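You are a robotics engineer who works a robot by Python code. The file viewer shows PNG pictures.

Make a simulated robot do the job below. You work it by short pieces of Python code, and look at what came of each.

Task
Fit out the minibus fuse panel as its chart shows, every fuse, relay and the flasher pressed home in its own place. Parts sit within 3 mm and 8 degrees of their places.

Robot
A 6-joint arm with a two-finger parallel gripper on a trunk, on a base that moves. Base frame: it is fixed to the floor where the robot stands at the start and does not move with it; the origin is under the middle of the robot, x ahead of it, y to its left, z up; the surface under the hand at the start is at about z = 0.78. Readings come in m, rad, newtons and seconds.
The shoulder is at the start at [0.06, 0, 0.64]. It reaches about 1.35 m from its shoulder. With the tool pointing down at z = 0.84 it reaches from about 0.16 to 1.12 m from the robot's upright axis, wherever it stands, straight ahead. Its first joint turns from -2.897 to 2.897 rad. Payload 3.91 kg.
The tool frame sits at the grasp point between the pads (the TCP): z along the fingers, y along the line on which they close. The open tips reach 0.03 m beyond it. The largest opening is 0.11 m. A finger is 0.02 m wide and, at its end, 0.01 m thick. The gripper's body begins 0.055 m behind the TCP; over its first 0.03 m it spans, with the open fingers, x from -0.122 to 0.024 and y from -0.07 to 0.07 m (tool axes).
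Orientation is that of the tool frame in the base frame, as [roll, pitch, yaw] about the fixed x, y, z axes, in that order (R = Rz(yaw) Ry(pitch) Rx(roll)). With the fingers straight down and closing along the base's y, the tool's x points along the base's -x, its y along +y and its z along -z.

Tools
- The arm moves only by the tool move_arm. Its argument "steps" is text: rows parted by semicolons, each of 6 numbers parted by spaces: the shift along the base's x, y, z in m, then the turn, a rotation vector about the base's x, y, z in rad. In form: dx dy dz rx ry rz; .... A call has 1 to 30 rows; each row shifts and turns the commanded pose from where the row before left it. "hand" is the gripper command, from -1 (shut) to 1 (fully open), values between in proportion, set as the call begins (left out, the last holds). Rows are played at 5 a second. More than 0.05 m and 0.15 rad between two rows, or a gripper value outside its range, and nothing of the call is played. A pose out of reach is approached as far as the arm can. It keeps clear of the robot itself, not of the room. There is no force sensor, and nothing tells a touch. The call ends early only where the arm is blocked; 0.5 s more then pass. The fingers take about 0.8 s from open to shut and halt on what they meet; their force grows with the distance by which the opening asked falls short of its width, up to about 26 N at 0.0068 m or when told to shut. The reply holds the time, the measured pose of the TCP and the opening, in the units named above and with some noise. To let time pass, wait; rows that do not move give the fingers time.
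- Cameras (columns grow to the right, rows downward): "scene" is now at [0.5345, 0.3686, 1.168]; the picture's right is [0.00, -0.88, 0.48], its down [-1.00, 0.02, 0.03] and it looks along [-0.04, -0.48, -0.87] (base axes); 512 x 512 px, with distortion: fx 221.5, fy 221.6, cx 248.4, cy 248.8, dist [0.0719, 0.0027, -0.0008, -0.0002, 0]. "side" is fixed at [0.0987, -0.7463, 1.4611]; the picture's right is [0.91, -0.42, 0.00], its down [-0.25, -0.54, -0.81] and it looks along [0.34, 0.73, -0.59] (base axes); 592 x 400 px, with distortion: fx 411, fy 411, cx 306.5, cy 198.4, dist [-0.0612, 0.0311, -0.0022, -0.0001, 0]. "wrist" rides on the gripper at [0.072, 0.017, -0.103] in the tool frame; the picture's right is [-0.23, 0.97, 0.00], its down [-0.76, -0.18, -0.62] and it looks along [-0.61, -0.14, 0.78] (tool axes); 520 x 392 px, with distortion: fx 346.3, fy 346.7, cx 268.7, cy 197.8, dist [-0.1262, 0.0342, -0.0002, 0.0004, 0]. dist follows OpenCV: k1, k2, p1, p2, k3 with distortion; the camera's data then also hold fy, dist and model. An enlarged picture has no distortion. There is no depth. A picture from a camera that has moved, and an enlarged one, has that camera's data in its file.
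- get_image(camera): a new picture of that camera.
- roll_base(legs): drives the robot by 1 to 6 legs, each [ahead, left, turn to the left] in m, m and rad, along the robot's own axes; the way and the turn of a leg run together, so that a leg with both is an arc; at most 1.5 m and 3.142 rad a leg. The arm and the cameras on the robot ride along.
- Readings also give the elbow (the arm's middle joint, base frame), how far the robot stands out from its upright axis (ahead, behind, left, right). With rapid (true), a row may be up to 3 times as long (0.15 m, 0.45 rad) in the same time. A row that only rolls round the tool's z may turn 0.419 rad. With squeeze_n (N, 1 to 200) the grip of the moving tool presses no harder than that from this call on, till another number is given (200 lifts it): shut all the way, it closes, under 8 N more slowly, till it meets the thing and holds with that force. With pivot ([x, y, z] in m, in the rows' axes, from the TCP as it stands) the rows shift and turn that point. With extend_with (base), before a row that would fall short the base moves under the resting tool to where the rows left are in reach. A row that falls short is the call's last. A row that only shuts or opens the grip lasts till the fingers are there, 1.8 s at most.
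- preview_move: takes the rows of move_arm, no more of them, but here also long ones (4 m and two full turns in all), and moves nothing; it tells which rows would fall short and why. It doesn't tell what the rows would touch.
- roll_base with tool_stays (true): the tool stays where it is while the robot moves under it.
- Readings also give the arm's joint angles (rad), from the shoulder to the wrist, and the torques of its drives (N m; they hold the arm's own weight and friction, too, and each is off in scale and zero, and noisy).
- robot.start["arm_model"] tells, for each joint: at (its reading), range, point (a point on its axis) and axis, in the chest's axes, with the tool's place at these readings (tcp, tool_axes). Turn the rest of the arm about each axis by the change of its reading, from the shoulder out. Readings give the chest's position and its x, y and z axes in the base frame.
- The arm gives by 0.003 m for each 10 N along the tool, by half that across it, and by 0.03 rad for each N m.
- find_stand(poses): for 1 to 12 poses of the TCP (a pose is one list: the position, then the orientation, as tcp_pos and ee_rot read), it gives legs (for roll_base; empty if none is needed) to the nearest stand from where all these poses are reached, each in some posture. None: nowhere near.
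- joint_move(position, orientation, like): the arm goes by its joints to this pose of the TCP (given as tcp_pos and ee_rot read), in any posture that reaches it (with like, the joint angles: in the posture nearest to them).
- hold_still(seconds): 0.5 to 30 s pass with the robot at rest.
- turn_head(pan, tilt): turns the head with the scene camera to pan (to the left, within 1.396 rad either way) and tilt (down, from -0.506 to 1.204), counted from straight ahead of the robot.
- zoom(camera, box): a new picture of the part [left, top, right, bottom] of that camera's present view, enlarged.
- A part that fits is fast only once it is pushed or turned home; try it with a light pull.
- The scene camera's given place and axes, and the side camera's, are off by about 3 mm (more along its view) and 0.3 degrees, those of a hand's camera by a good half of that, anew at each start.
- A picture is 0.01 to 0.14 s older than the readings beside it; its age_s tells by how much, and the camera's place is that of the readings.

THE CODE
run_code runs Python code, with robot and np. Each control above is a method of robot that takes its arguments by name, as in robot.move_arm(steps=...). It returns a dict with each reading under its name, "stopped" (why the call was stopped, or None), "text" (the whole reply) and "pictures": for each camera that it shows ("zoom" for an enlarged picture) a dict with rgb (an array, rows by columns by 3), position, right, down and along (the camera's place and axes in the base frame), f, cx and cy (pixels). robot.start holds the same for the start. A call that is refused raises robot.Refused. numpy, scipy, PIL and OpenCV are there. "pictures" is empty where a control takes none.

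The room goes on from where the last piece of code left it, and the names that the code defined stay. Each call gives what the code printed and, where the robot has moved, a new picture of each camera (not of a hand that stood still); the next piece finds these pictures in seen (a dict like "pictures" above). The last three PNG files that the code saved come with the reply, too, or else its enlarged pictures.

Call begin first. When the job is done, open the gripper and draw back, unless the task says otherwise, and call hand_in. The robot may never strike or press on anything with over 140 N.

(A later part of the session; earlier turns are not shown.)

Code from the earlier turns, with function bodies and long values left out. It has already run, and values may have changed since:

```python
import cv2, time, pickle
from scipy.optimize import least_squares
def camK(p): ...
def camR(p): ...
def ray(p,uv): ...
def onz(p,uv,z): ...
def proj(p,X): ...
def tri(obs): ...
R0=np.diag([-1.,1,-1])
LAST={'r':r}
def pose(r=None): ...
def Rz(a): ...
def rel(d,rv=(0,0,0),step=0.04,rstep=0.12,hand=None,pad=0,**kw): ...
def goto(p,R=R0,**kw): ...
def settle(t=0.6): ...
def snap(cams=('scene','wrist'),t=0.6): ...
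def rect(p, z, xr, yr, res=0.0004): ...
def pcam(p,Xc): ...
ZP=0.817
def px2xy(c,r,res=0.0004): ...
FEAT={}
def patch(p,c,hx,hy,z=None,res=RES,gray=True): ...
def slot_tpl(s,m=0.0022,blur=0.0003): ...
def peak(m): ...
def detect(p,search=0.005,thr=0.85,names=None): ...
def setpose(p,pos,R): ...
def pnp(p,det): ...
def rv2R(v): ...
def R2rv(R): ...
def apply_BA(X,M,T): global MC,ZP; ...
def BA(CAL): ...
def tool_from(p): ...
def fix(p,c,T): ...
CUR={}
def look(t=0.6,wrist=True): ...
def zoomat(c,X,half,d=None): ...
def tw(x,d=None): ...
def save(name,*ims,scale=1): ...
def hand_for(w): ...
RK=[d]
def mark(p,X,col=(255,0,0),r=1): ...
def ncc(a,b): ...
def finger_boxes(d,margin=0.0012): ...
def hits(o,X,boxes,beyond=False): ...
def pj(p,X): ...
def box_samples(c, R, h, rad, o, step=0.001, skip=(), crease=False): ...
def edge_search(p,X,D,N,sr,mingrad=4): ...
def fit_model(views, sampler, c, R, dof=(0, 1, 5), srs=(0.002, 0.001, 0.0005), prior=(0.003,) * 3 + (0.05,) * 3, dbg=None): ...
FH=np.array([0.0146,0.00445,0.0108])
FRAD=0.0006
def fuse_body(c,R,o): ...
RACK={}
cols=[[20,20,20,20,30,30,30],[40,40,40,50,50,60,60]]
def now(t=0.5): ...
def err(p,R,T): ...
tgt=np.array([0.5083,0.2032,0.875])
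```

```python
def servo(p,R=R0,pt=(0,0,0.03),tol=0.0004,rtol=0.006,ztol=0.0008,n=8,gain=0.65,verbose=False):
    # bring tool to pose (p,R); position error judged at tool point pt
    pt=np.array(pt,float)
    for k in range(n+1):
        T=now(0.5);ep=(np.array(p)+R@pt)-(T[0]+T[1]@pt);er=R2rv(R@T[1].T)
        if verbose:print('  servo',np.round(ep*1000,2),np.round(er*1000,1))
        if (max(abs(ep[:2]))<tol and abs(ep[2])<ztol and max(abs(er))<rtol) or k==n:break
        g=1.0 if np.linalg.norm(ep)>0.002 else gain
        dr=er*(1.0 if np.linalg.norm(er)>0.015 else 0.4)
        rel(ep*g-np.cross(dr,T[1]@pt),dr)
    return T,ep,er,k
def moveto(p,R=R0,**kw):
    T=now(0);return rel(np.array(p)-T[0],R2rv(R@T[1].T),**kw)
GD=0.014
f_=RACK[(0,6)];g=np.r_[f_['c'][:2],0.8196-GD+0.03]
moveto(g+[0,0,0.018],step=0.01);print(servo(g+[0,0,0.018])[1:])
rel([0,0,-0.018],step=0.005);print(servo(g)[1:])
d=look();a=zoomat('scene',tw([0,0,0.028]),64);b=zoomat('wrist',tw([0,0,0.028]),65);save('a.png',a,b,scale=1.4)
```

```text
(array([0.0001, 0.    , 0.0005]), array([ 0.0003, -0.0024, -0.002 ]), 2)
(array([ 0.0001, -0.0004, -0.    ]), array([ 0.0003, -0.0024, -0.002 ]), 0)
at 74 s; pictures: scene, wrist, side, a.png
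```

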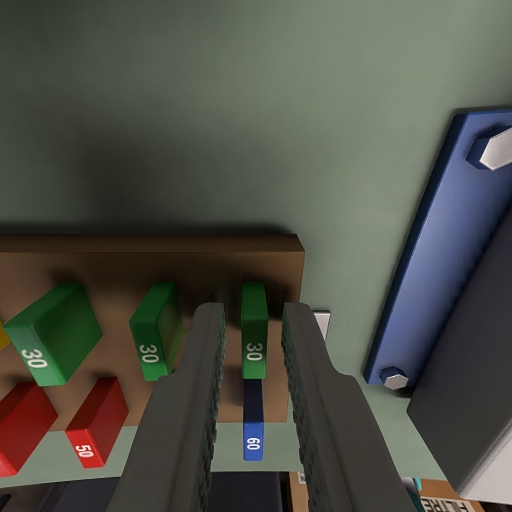

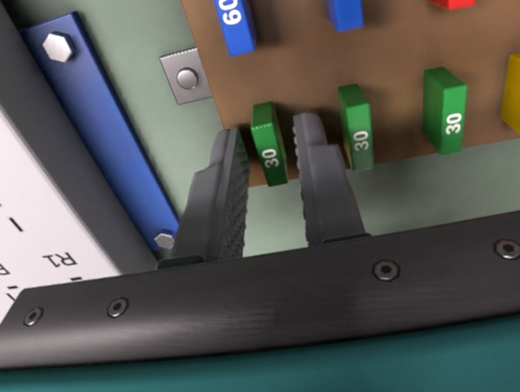

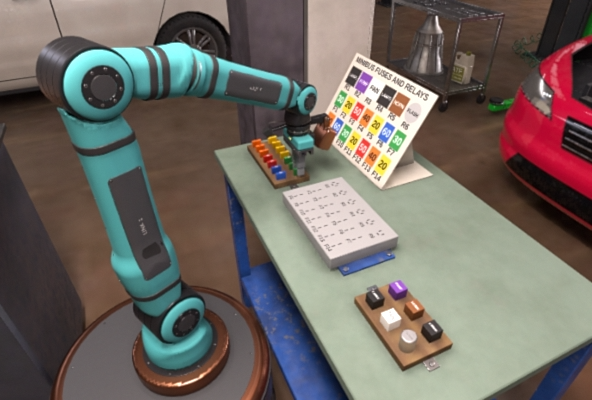

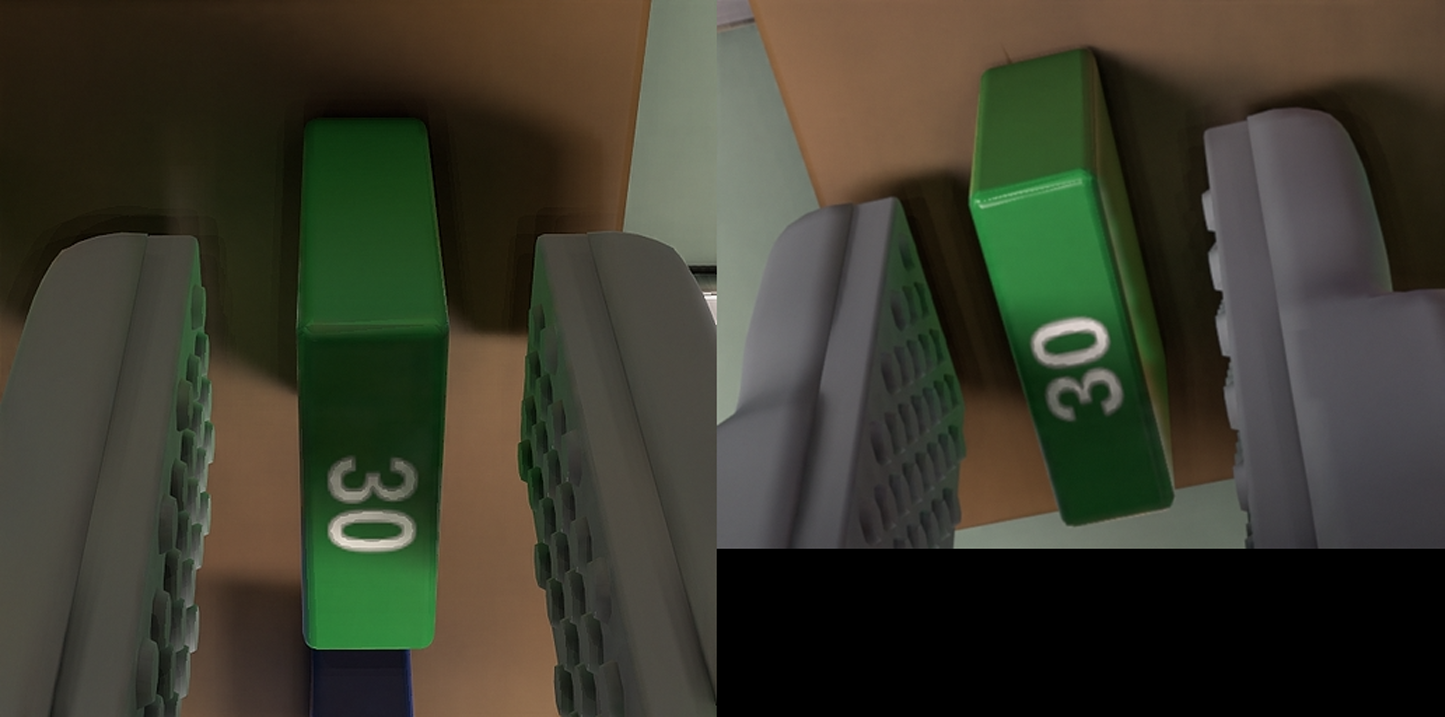

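```python
dbg=[];c,R,inf=fit_model([(a,finger_boxes(d)),(b,finger_boxes(d))],fuse_body,f_['c'],np.eye(3),dof=range(6),dbg=dbg);print(c,R2rv(R),inf)
save('b.png',*dbg,scale=1.4)
r=rel([0,0,0],hand=-1,pad=3);T0=now(0.5);print(LAST['r']['opening'],T0[0],LAST['r']['joint torques'])
for k in range(1,9):
    rel([0,0,0.0025]);T=now(0.5);print(k*2.5,np.round((T[0]-T0[0])*1000,2),LAST['r']['opening'],LAST['r']['joint torques'])
rel([0,0,0.02],step=0.01)
d=look();a=zoomat('scene',tw([0,0,0.036]),64);b=zoomat('wrist',tw([0,0,0.036]),65);save('a.png',a,b,scale=1.4)
```

```text
[0.5085 0.2033 0.8086] [ 0.0111  0.0237 -0.0125] {'n': 174, 'inl': 0.8, 'med': 0.93}
0.0083 [0.5081 0.2041 0.8355] [1.83, -17.58, -0.09, -20.92, 0.06, 0.11, -0.18]
2.5 [0.3  0.09 3.3 ] 0.0083 [1.28, -17.99, -0.59, -21.06, 0.09, 0.06, -0.15]
5.0 [0.21 0.5  5.19] 0.0083 [2.25, -18.67, 0.07, -20.68, 0.04, 0.1, -0.08]
7.5 [1.01 0.   7.99] 0.0083 [1.74, -19.03, 0.34, -20.65, 0.12, 0.12, -0.15]
10.0 [0.91 0.5  9.89] 0.0083 [1.31, -17.57, 0.24, -21.36, 0.08, 0.02, -0.12]
12.5 [ 0.71  0.   12.69] 0.0083 [1.58, -17.43, 0.42, -20.99, 0.14, 0.11, -0.11]
15.0 [ 0.61 -0.6  15.49] 0.0083 [0.49, -17.42, -0.12, -21.08, -0.03, 0.18, -0.16]
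17.5 [ 0.4 -1.1 18.4] 0.0083 [1.98, -17.47, -0.28, -20.6, 0.08, 0.09, -0.1]
20.0 [ 0.3  -0.61 20.2 ] 0.0083 [1.52, -16.98, -0.05, -21.04, -0.06, -0.04, -0.14]
at 86 s; pictures: scene, wrist, side, b.png, a.png
```

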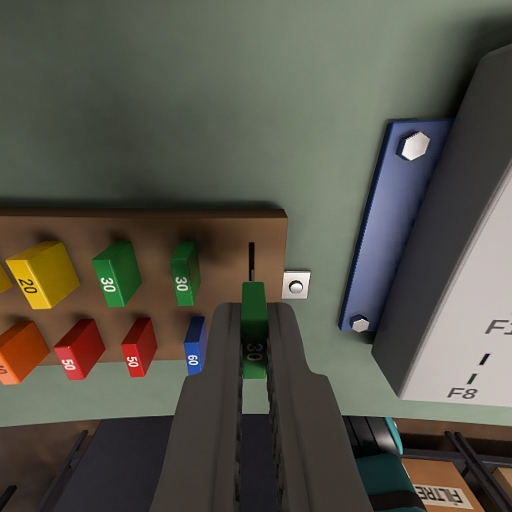

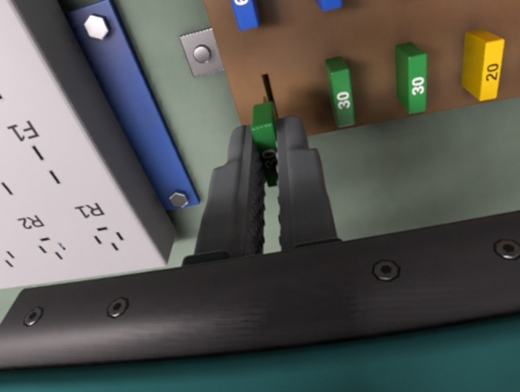

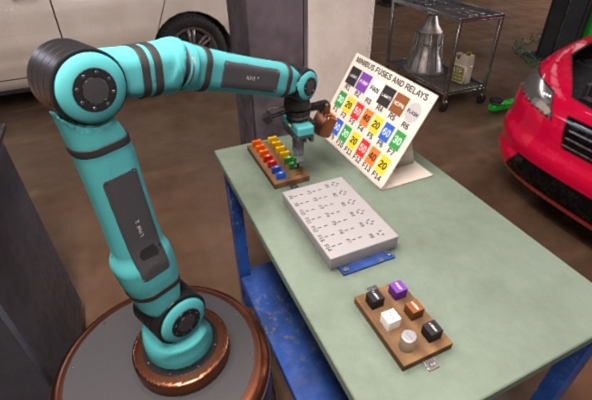

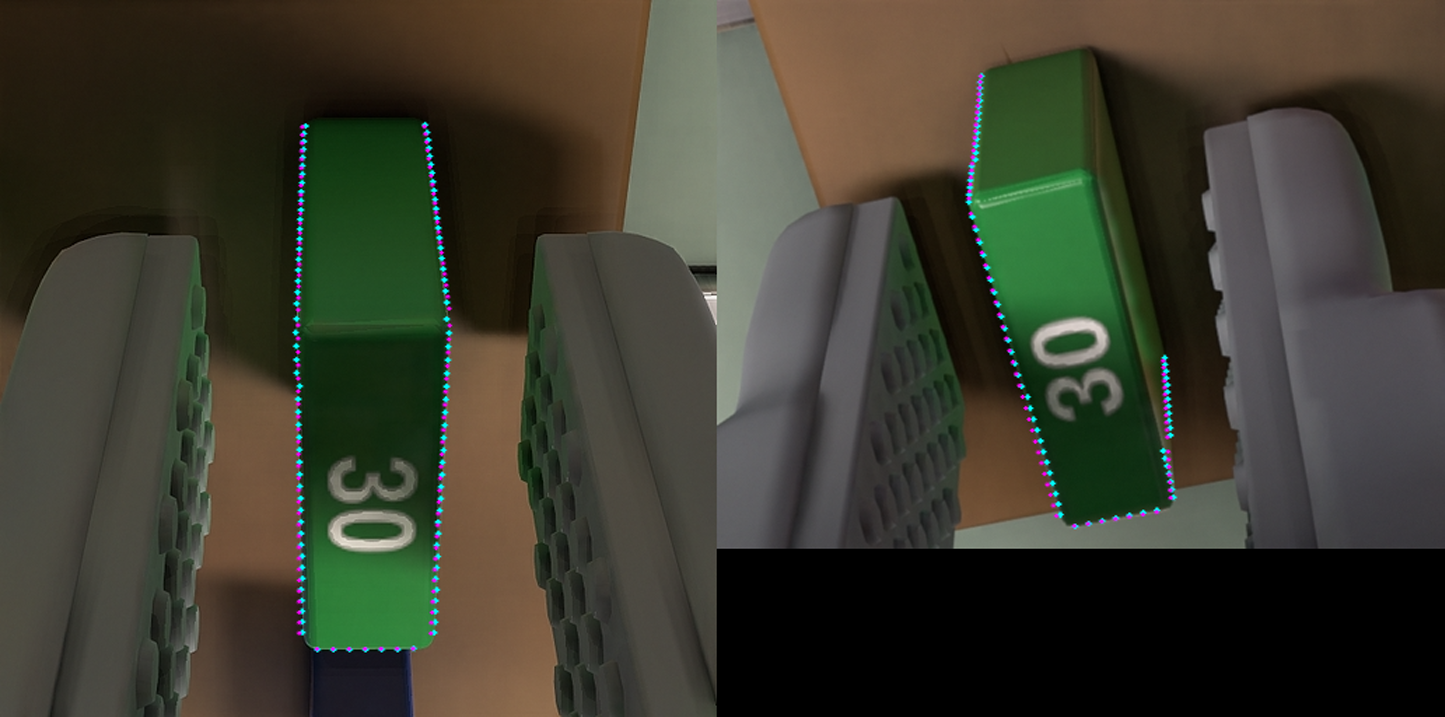

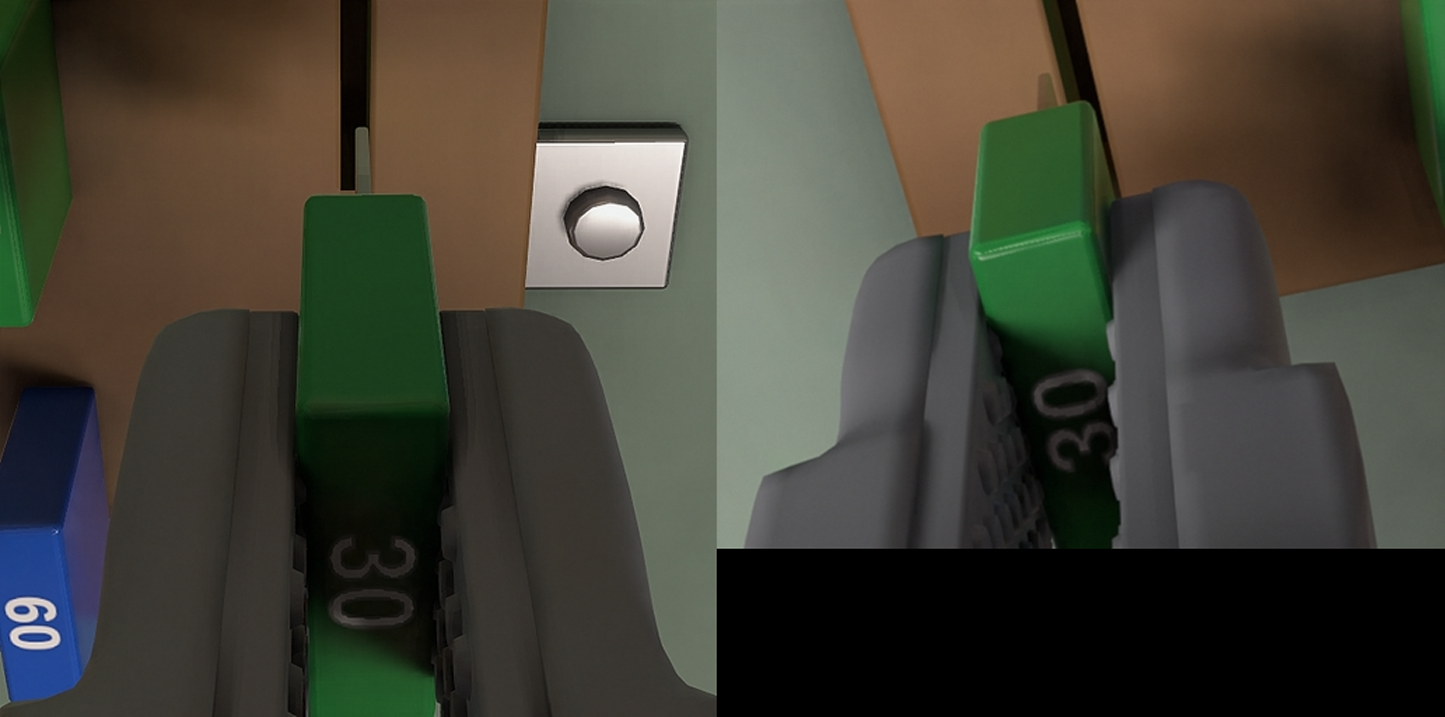

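```python
SL={f'F{i}':np.r_[(FEAT[f'F{i}a'][0]+FEAT[f'F{i}b'][0])/2,ZP] for i in range(1,15)}
PYAW=0.001
moveto([0.5083,0.2032,0.915]);moveto(SL['F1']+[0,0,0.093]);moveto(SL['F1']+[0,0,0.062],step=0.015)
d=look(0.8);a=zoomat('scene',tw([0,0,0.036]),56);b=zoomat('wrist',tw([0,0,0.036]),52)
BH=np.array([0.004,0.0004,0.0063]);BX=0.00835
def fuse_full(c,R,o):
    P,D,N=box_samples(c,R,FH,FRAD,o)
    body=[(c,R,FH+0.0002)]
    for s in(-1,1):
        off=np.array([s*BX,0,-FH[2]-BH[2]]);p,dd,n=box_samples(c+R@off,R,BH,0.00005,o,step=0.0005)
        if len(p):
            m=~hits(o,c+(p+off)@R.T,body);P=np.r_[P,(p+off)[m]];D=np.r_[D,dd[m]];N=np.r_[N,n[m]]
    return P,D,N
def nominal_fuse(d):return tw([0,-0.0003,0.03-GD+FH[2]],d),d['T'][1]@R0.T
c,R=nominal_fuse(d)
def outline(p,c,R,sampler):
    P,D,N=sampler(c,R,p['position']);return mark(p,c+P@R.T,r=1)
save('a.png',outline(a,c,R,fuse_full),outline(b,c,R,fuse_full),scale=1.5)
save('b.png',a,b,scale=1.5)
print(d['T'][0])
for cam in('scene','wrist'):
    det=detect(d[cam],0.0015);q,x,e=pnp(d[cam],det)
    print(cam,len(det),x,e,np.round(np.mean([onz(d[cam],det[k],ZP)[0,:2]-FEAT[k][0] for k in det],0)*1000,2))
```

```text
[0.5054 0.074  0.8844]
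scene 32 [-0.0001  0.     -0.     -0.0001 -0.0003 -0.0003] 0.12459975581704533 [ 0.04 -0.04]
wrist 34 [-0.      0.     -0.0001  0.0001 -0.0003  0.    ] 0.06708177682399628 [-0.01 -0.08]
at 90 s; pictures: scene, wrist, side, a.png, b.png
```

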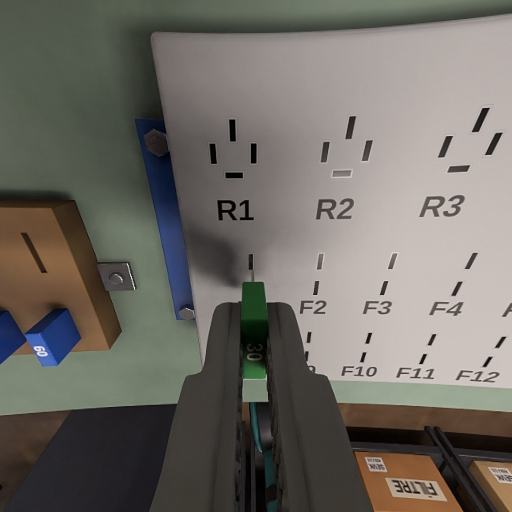

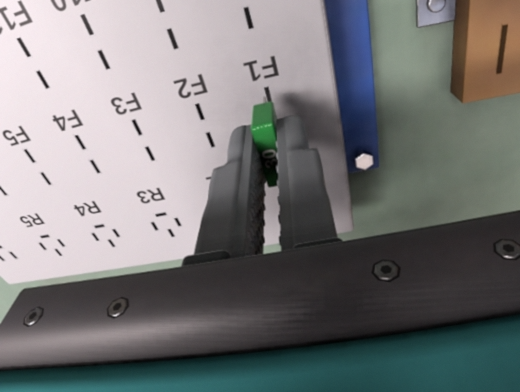

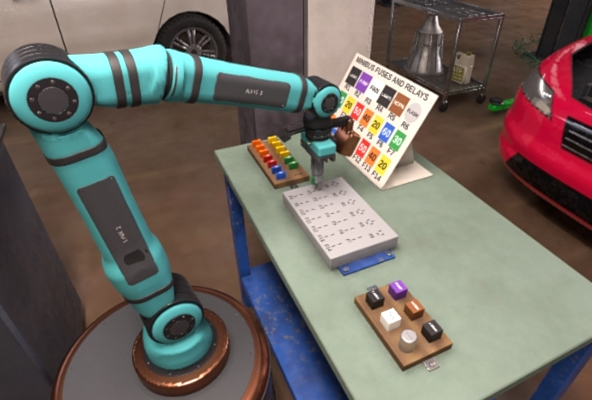

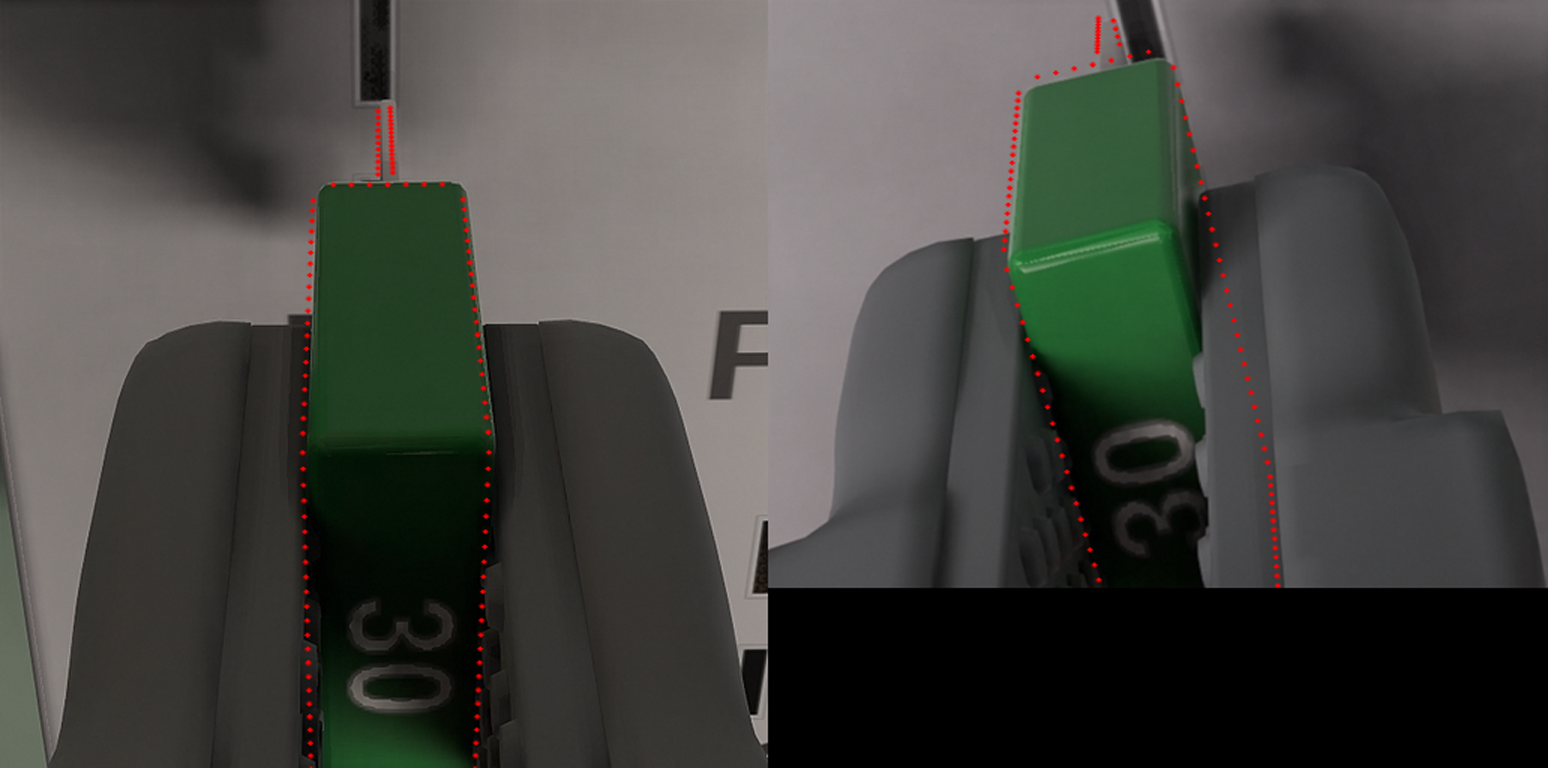

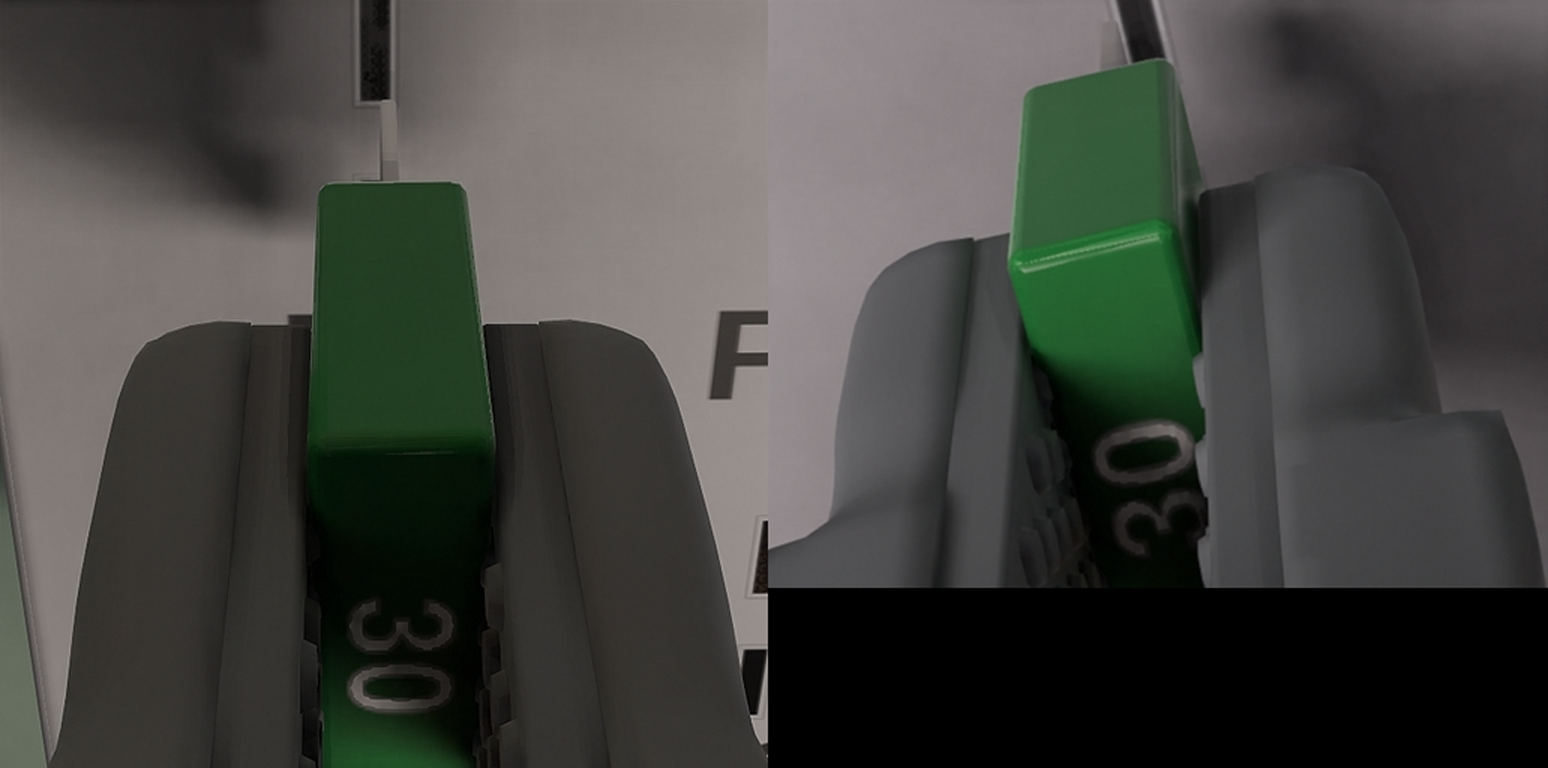

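```python
def inhand(sampler,c_t,R_t=None,zt=0.036,hs=(60,60),prior=(0.002,0.0007,0.002,0.01,0.04,0.01),show=True,srs=(0.0015,0.0008,0.0004,0.0003),name='a.png'):
    d=look(0.6);a=zoomat('scene',tw([0,0,zt]),hs[0]);b=zoomat('wrist',tw([0,0,zt]),hs[1])
    P,Rt=d['T'];R_t=R0.T if R_t is None else R_t;dbg=[];fb=finger_boxes(d,0.0003)
    fb=[(cc,RR,h-np.array([0,0.0008,0])) for cc,RR,h in fb]
    c,R,inf=fit_model([(a,fb),(b,fb)],sampler,P+Rt@c_t,Rt@R_t,dof=range(6),srs=srs,prior=prior,dbg=dbg)
    if show:save(name,*dbg,scale=1.3)
    return Rt.T@(c-P),Rt.T@R,inf,(c,R)
FN=np.array([0,-0.0005,0.03-GD+FH[2]])
ct,Rt,inf,_=inhand(fuse_full,FN);print(ct*1000,R2rv(R0@Rt),inf)
def tool_for(ct,Rt,c,R):
    Rtool=R@Rt.T;return np.array(c)-Rtool@ct,Rtool
TIP=FH[2]+2*BH[2]
tip_t=ct+Rt@[0,0,-TIP]
Pt,Rtool=tool_for(ct,Rt,SL['F1']+[0,0,TIP+0.002],Rz(PYAW));print(Pt,R2rv(Rtool@R0.T))
moveto(Pt+[0,0,0.003],Rtool,step=0.005);print(servo(Pt,Rtool,tip_t,tol=0.0003,verbose=True)[1:])
d=look();a=zoomat('scene',tw([0,0,0.044]),44);b=zoomat('wrist',tw([0,0,0.044]),44);save('b.png',a,b,scale=1.4)
```

```text
[-0.3978 -0.3028 26.3517] [-0.0039  0.0113 -0.0196] {'n': 153, 'inl': 0.93, 'med': 0.44}
[0.5057 0.0744 0.8736] [ 0.0039 -0.0113  0.0206]
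  servo [-0.1  -0.84 -3.52] [-3.1  0.2  5.6]
  servo [0.08 0.06 0.51] [-2.9 -0.8 -3. ]
(array([0.0001, 0.0001, 0.0005]), array([-0.0029, -0.0008, -0.003 ]), 1)
at 94 s; pictures: scene, wrist, side, a.png, b.png
```

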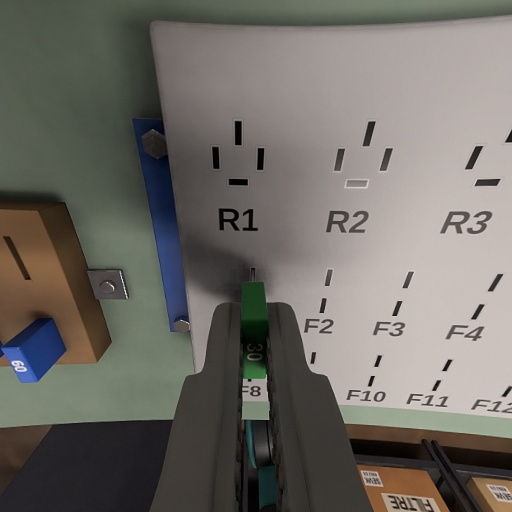

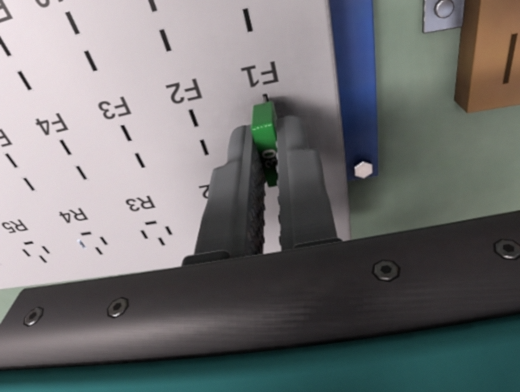

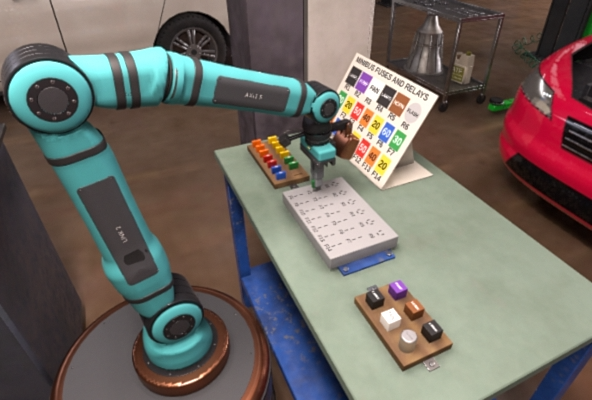

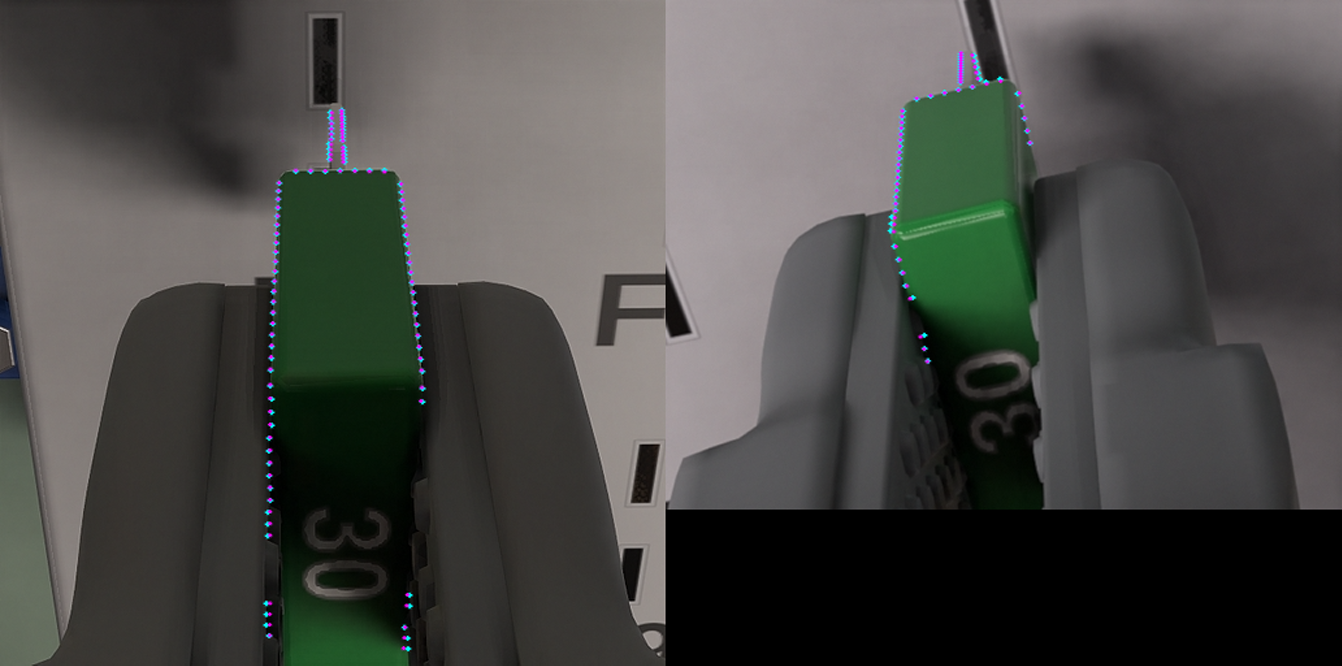

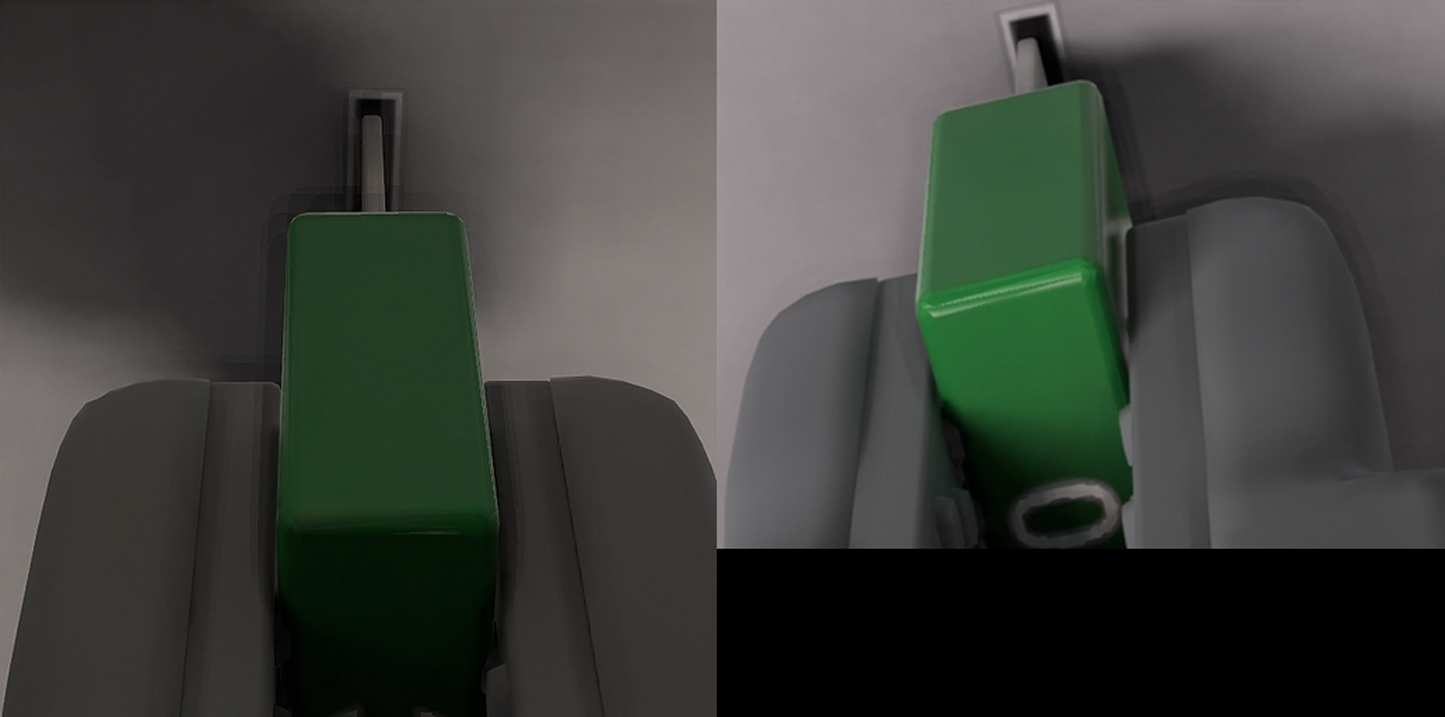

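```python
d=look(0)
for cam,X in(('scene',SL['F2']+[0.01,0,0]),('scene',np.r_[FEAT['R1b'][0],ZP]),('wrist',SL['F2']),('wrist',SL['F9']),('wrist',SL['F1'])):
    z=zoomat(cam,X,60);det=detect(z,0.0015,0.8);db=detect(d[cam],0.0015,0.8);k_=z['f']/d[cam]['f']
    print(cam,round(k_,2),len(det),'zoom',np.mean([det[k]-pj(z,np.r_[FEAT[k][0],ZP])[0] for k in det],0)/k_,'base',np.mean([db[k]-pj(d[cam],np.r_[FEAT[k][0],ZP])[0] for k in det if k in db],0))
```

```text
scene 4.3 2 zoom [0.4402 0.5589] base [0.1357 0.2628]
scene 4.29 4 zoom [0.3768 0.332 ] base [0.0821 0.0355]
wrist 4.19 2 zoom [0.244  0.3959] base [-0.0827  0.0025]
wrist 3.81 1 zoom [0.2226 0.3764] base [-0.1458 -0.1292]
numpy/_core/fromnumeric.py:3860: RuntimeWarning: Mean of empty slice.
  return _methods._mean(a, axis=axis, dtype=dtype,
numpy/_core/_methods.py:144: RuntimeWarning: invalid value encountered in scalar divide
  ret = ret.dtype.type(ret / rcount)
wrist 4.19 0 zoom nan base nan
at 94 s; pictures: 228_zoom.png, 229_zoom.png, 230_zoom.png
```

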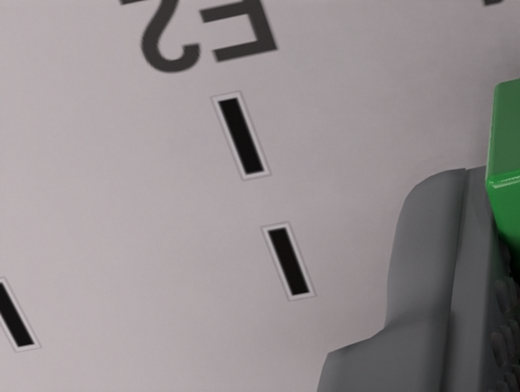

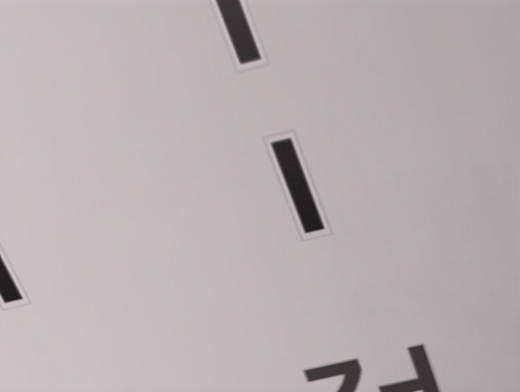

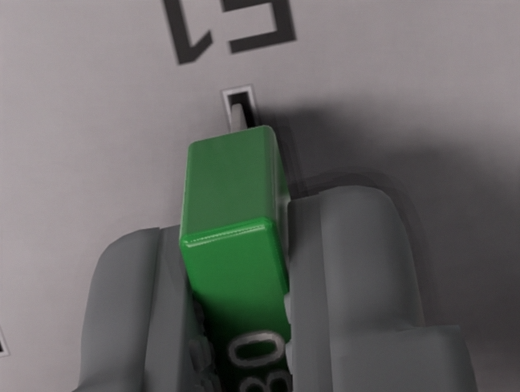

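```python
def zoomat(c,X,half,d=None):
    d=d or CUR;p=d[c];u=proj(p,X)[0];H,W=p['rgb'].shape[:2];hx=half;hy=half*H/W
    u=np.clip(u,[hx,hy],[W-hx,H-hy])
    z=robot.zoom(camera=c,box=[int(round(v)) for v in(u[0]-hx,u[1]-hy,u[0]+hx,u[1]+hy)])['pictures']['zoom']
    z=dict(z);o=0.45*(z['f']/p['f']-1);z['cx']+=o;z['cy']+=o
    return fix(z,c,d['T'])
ct,Rt,inf,_=inhand(fuse_full,FN);print(ct*1000,R2rv(R0@Rt),inf)
tip_t=ct+Rt@[0,0,-TIP]
Pt,Rtool=tool_for(ct,Rt,SL['F1']+[0,0,TIP+0.002],Rz(PYAW));print(Pt,R2rv(Rtool@R0.T))
T,*rest=servo(Pt,Rtool,tip_t,tol=0.0003,verbose=True)
z0=(T[0]+T[1]@tip_t)[2]-ZP;cmd=0
for k in range(7):
    rel([0,0,-0.002]);cmd+=0.002;T=now(0.5);tp=T[0]+T[1]@tip_t-SL['F1']
    lag=tp[2]-(z0-cmd);print(np.round(tp*1000,2),'lag',round(lag*1000,2),np.round(R2rv(T[1]@Rtool.T)*1000,1),LAST['r']['joint torques'])
    if lag>0.003:break
ct2,Rt2,inf,(c,R)=inhand(fuse_body,ct,Rt,name='b.png');print(ct2*1000,R2rv(R0@Rt2),inf,(c-SL['F1'])*1000)
```

```text
[-0.4428 -0.3256 26.619 ] [-0.0013  0.0445 -0.0086] {'n': 144, 'inl': 0.92, 'med': 0.67}
[0.5048 0.0745 0.8738] [ 0.0014 -0.0445  0.0096]
  servo [0.81 0.04 0.76] [ -5.  -34.  -14.2]
  servo [-0.15 -0.09 -0.08] [3.  0.1 3.3]
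[ 0.05  0.2  -0.03] lag -0.1 [-3.  -0.2 -3.3] [1.36, -12.01, -0.04, -21.46, -0.01, 0.07, -0.04]
[-0.01  0.06 -1.11] lag 0.81 [-4.3  1.6 -3.1] [0.87, -11.29, -0.53, -20.41, 0.12, -0.17, -0.11]
[-0.15  0.05 -1.76] lag 2.16 [-3.9  5.4 -3.9] [1.89, -8.91, -0.11, -20.23, 0.18, -0.77, -0.03]
[-0.61  0.08 -4.36] lag 1.57 [-3.7  7.  -4.2] [1.67, -8.49, -0.12, -20.74, -0.06, -1.21, -0.18]
[-0.47  0.1  -5.79] lag 2.13 [-3.8 11.1 -4.4] [1.85, -8.38, -0.39, -21.72, -0.06, -1.69, -0.2]
[-0.49  0.05 -6.46] lag 3.46 [-3.6  6.9 -5. ] [1.28, -8.29, -0.42, -19.42, -0.13, -1.37, -0.17]
[-0.7631 -0.4335 27.4053] [ 0.0037 -0.018  -0.0019] {'n': 88, 'inl': 0.89, 'med': 0.35} [-0.0377  0.0299 16.0191]
at 103 s; pictures: scene, wrist, side, a.png, b.png
```

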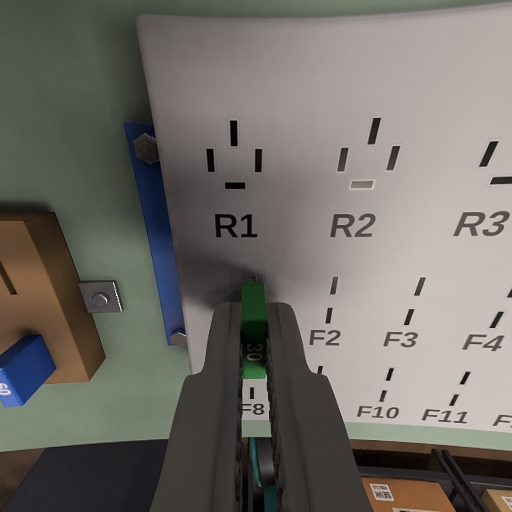

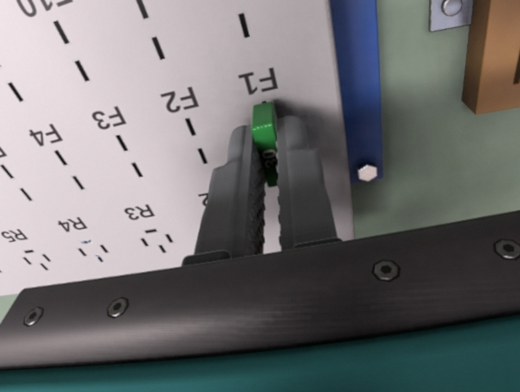

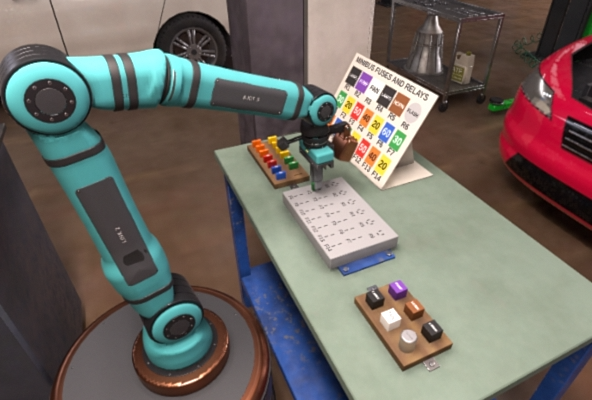

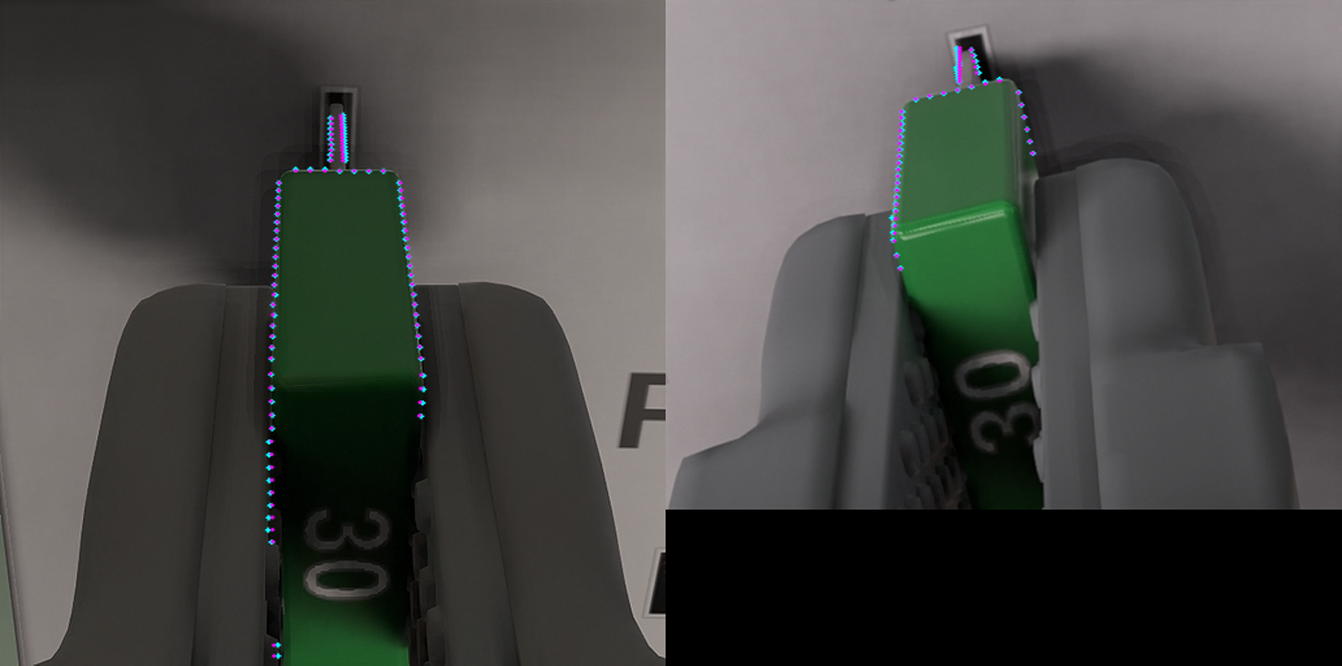

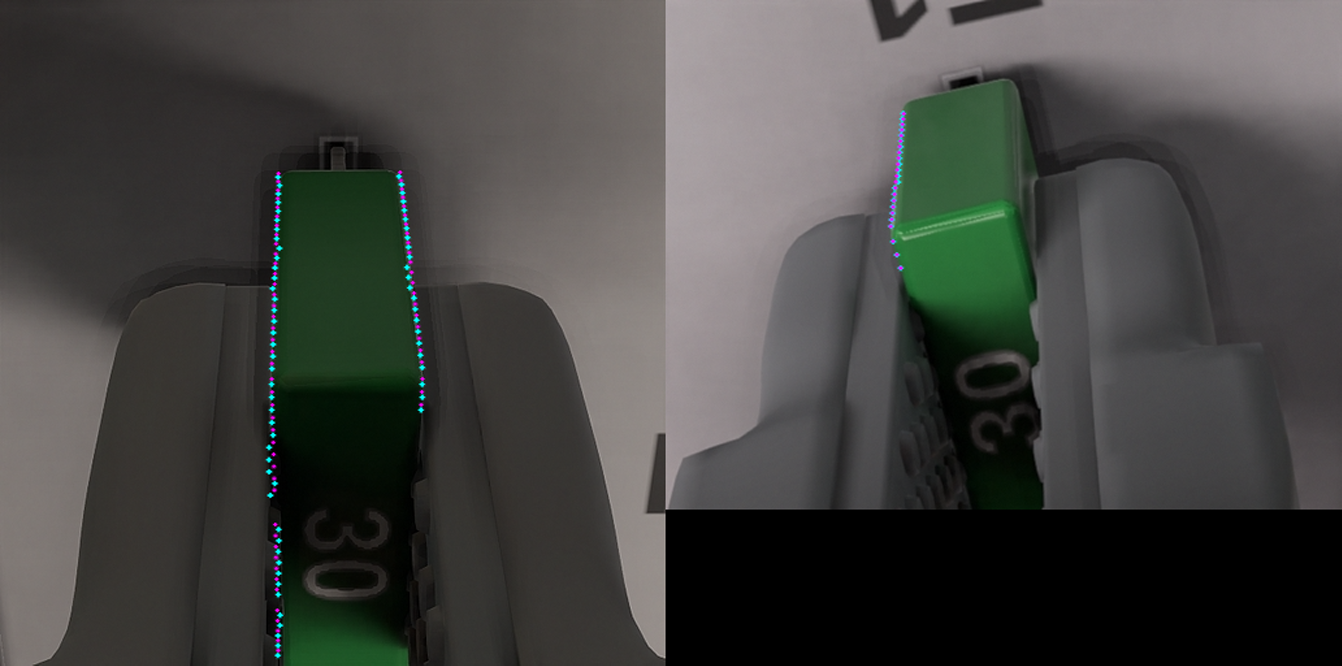

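```python
bot_t=ct+Rt@[0,0,-FH[2]]
T=now(0);dr=np.array([0,0.0435,-0.004])
rel(np.array([0,0,0.002])-np.cross(dr,T[1]@bot_t),dr,rstep=0.012)
T=now(0.6);print((T[0]+T[1]@bot_t-SL['F1'])*1000,R2rv(T[1]@R0.T),LAST['r']['joint torques'])
z0=(T[0]+T[1]@bot_t)[2]-ZP;cmd=0
for k in range(8):
    rel([0,0,-0.0015]);cmd+=0.0015;T=now(0.5);tp=T[0]+T[1]@bot_t-SL['F1']
    lag=tp[2]-(z0-cmd);print(np.round(tp*1000,2),'lag',round(lag*1000,2),np.round(R2rv(T[1]@R0.T)*1000,1),LAST['r']['joint torques'])
    if lag>0.004:break
d=look();a=zoomat('scene',tw([0,0,0.036]),60);b=zoomat('wrist',tw([0,0,0.036]),60);save('a.png',a,b,scale=1.3)
```

```text
[-0.0994  0.0745  5.7078] [-0.0044 -0.0066  0.0026] [1.63, -10.8, -0.12, -20.77, 0.11, -0.64, -0.11]
[-0.1   0.08  5.7 ] lag 1.49 [-4.3 -5.2  2.6] [1.91, -9.01, -0.36, -19.95, -0.02, -0.7, -0.17]
[-0.15  0.09  5.34] lag 2.64 [-4.2 -4.6  2.6] [1.77, -7.1, 0.27, -18.16, -0.13, -0.86, -0.1]
[-0.12  0.1   4.7 ] lag 3.49 [-4.2 -3.7  2.5] [1.71, -5.45, -0.13, -16.93, -0.01, -1.1, -0.06]
[-0.07  0.1   2.36] lag 2.66 [-4.1 -4.3  2.5] [1.79, -8.06, -0.34, -17.53, -0.01, -0.97, -0.04]
[-0.06  0.    1.01] lag 2.8 [3.3 0.9 1.9] [3.58, -8.36, -0.17, -17.7, -0.82, -0.71, -0.14]
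[-0.12  0.05  0.27] lag 3.56 [-0.1  1.7  1.8] [2.36, -7.14, -0.31, -17.23, -0.39, -0.89, -0.11]
[-0.09 -0.04  0.16] lag 4.95 [ 2.7 -1.4  1.9] [2.96, -6.76, 0.31, -12.45, -0.68, -0.01, -0.08]
at 112 s; pictures: scene, wrist, side, a.png
```

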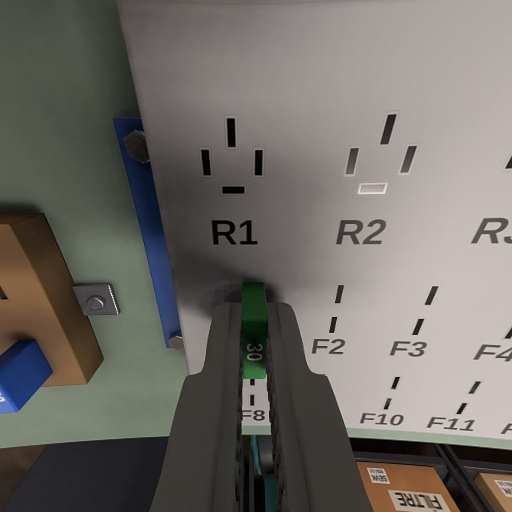

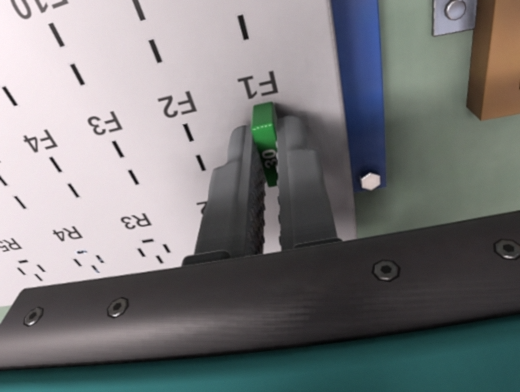

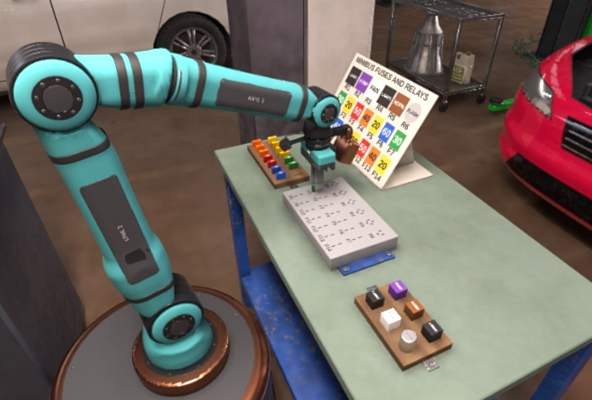

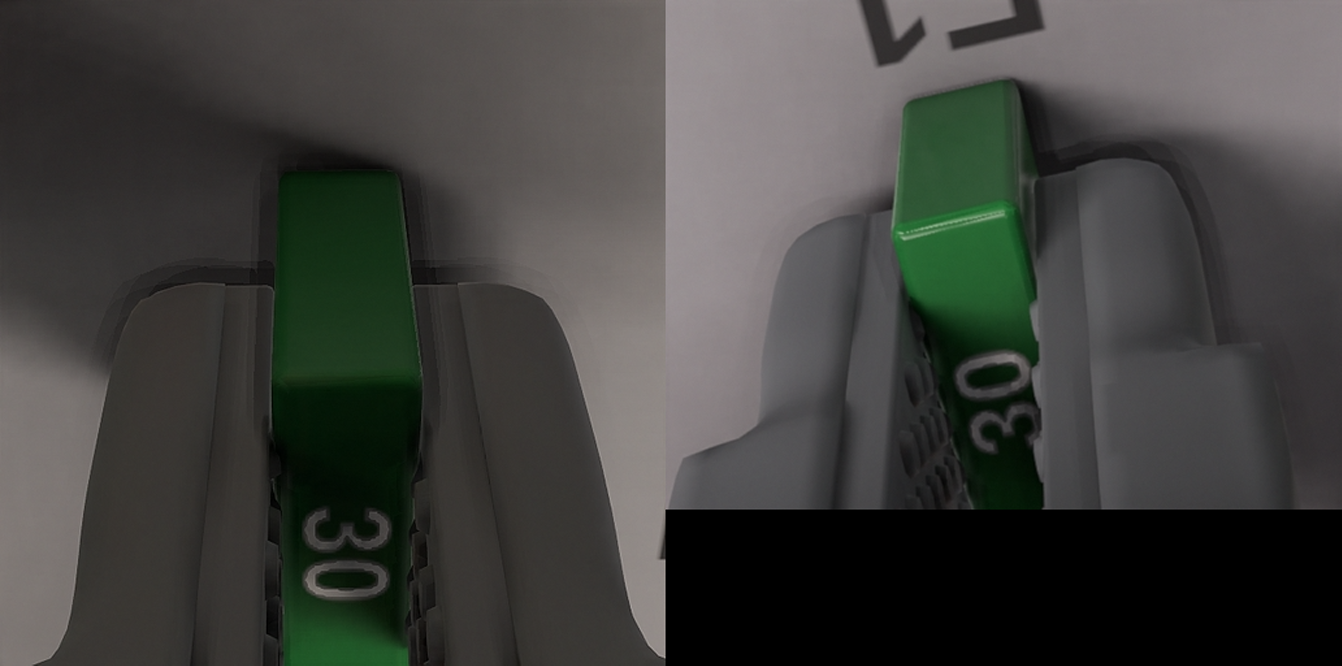

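```python
def rep(tag,pt,S):
    T=now(0.5);tp=T[0]+T[1]@pt-S;print(tag,np.round(tp*1000,2),np.round(R2rv(T[1]@R0.T)*1000,1),LAST['r']['joint torques']);return tp
for k in range(2):
    rel([0,0,-0.001]);rep('press',bot_t,SL['F1'])
for k in range(5):
    rel([0,0,0.002]);rep('up',bot_t,SL['F1'])
```

```text
press [-0.05  0.05  0.21] [-0.4 -0.6  1.6] [1.68, -3.94, -0.1, -12.91, -0.31, -0.92, -0.13]
press [-0.05  0.02  0.21] [-0.8 -0.6  1.6] [1.69, -2.92, -0.31, -12.15, -0.22, -1.12, -0.11]
up [-0.05  0.01  0.21] [-0.9 -0.6  1.7] [2.06, -4.78, -0.04, -14.86, -0.12, -0.91, -0.05]
up [-0.04 -0.01  0.18] [-0.9  1.8  1.8] [1.5, -6.08, 0.07, -19.05, -0.16, -1.63, -0.14]
up [-0.03 -0.01  0.17] [-1.   1.7  1.8] [1.9, -10.29, -0.5, -19.54, -0.21, -1.0, -0.11]
up [-0.02  0.08  0.17] [-1.1  1.6  1.8] [0.84, -12.6, -0.51, -22.69, -0.12, -0.7, -0.08]
up [-0.05  0.04  0.2 ] [-1.5  2.1  1.9] [1.78, -15.26, 0.07, -25.28, -0.1, -0.5, -0.09]
at 119 s; pictures: scene, wrist, side
```

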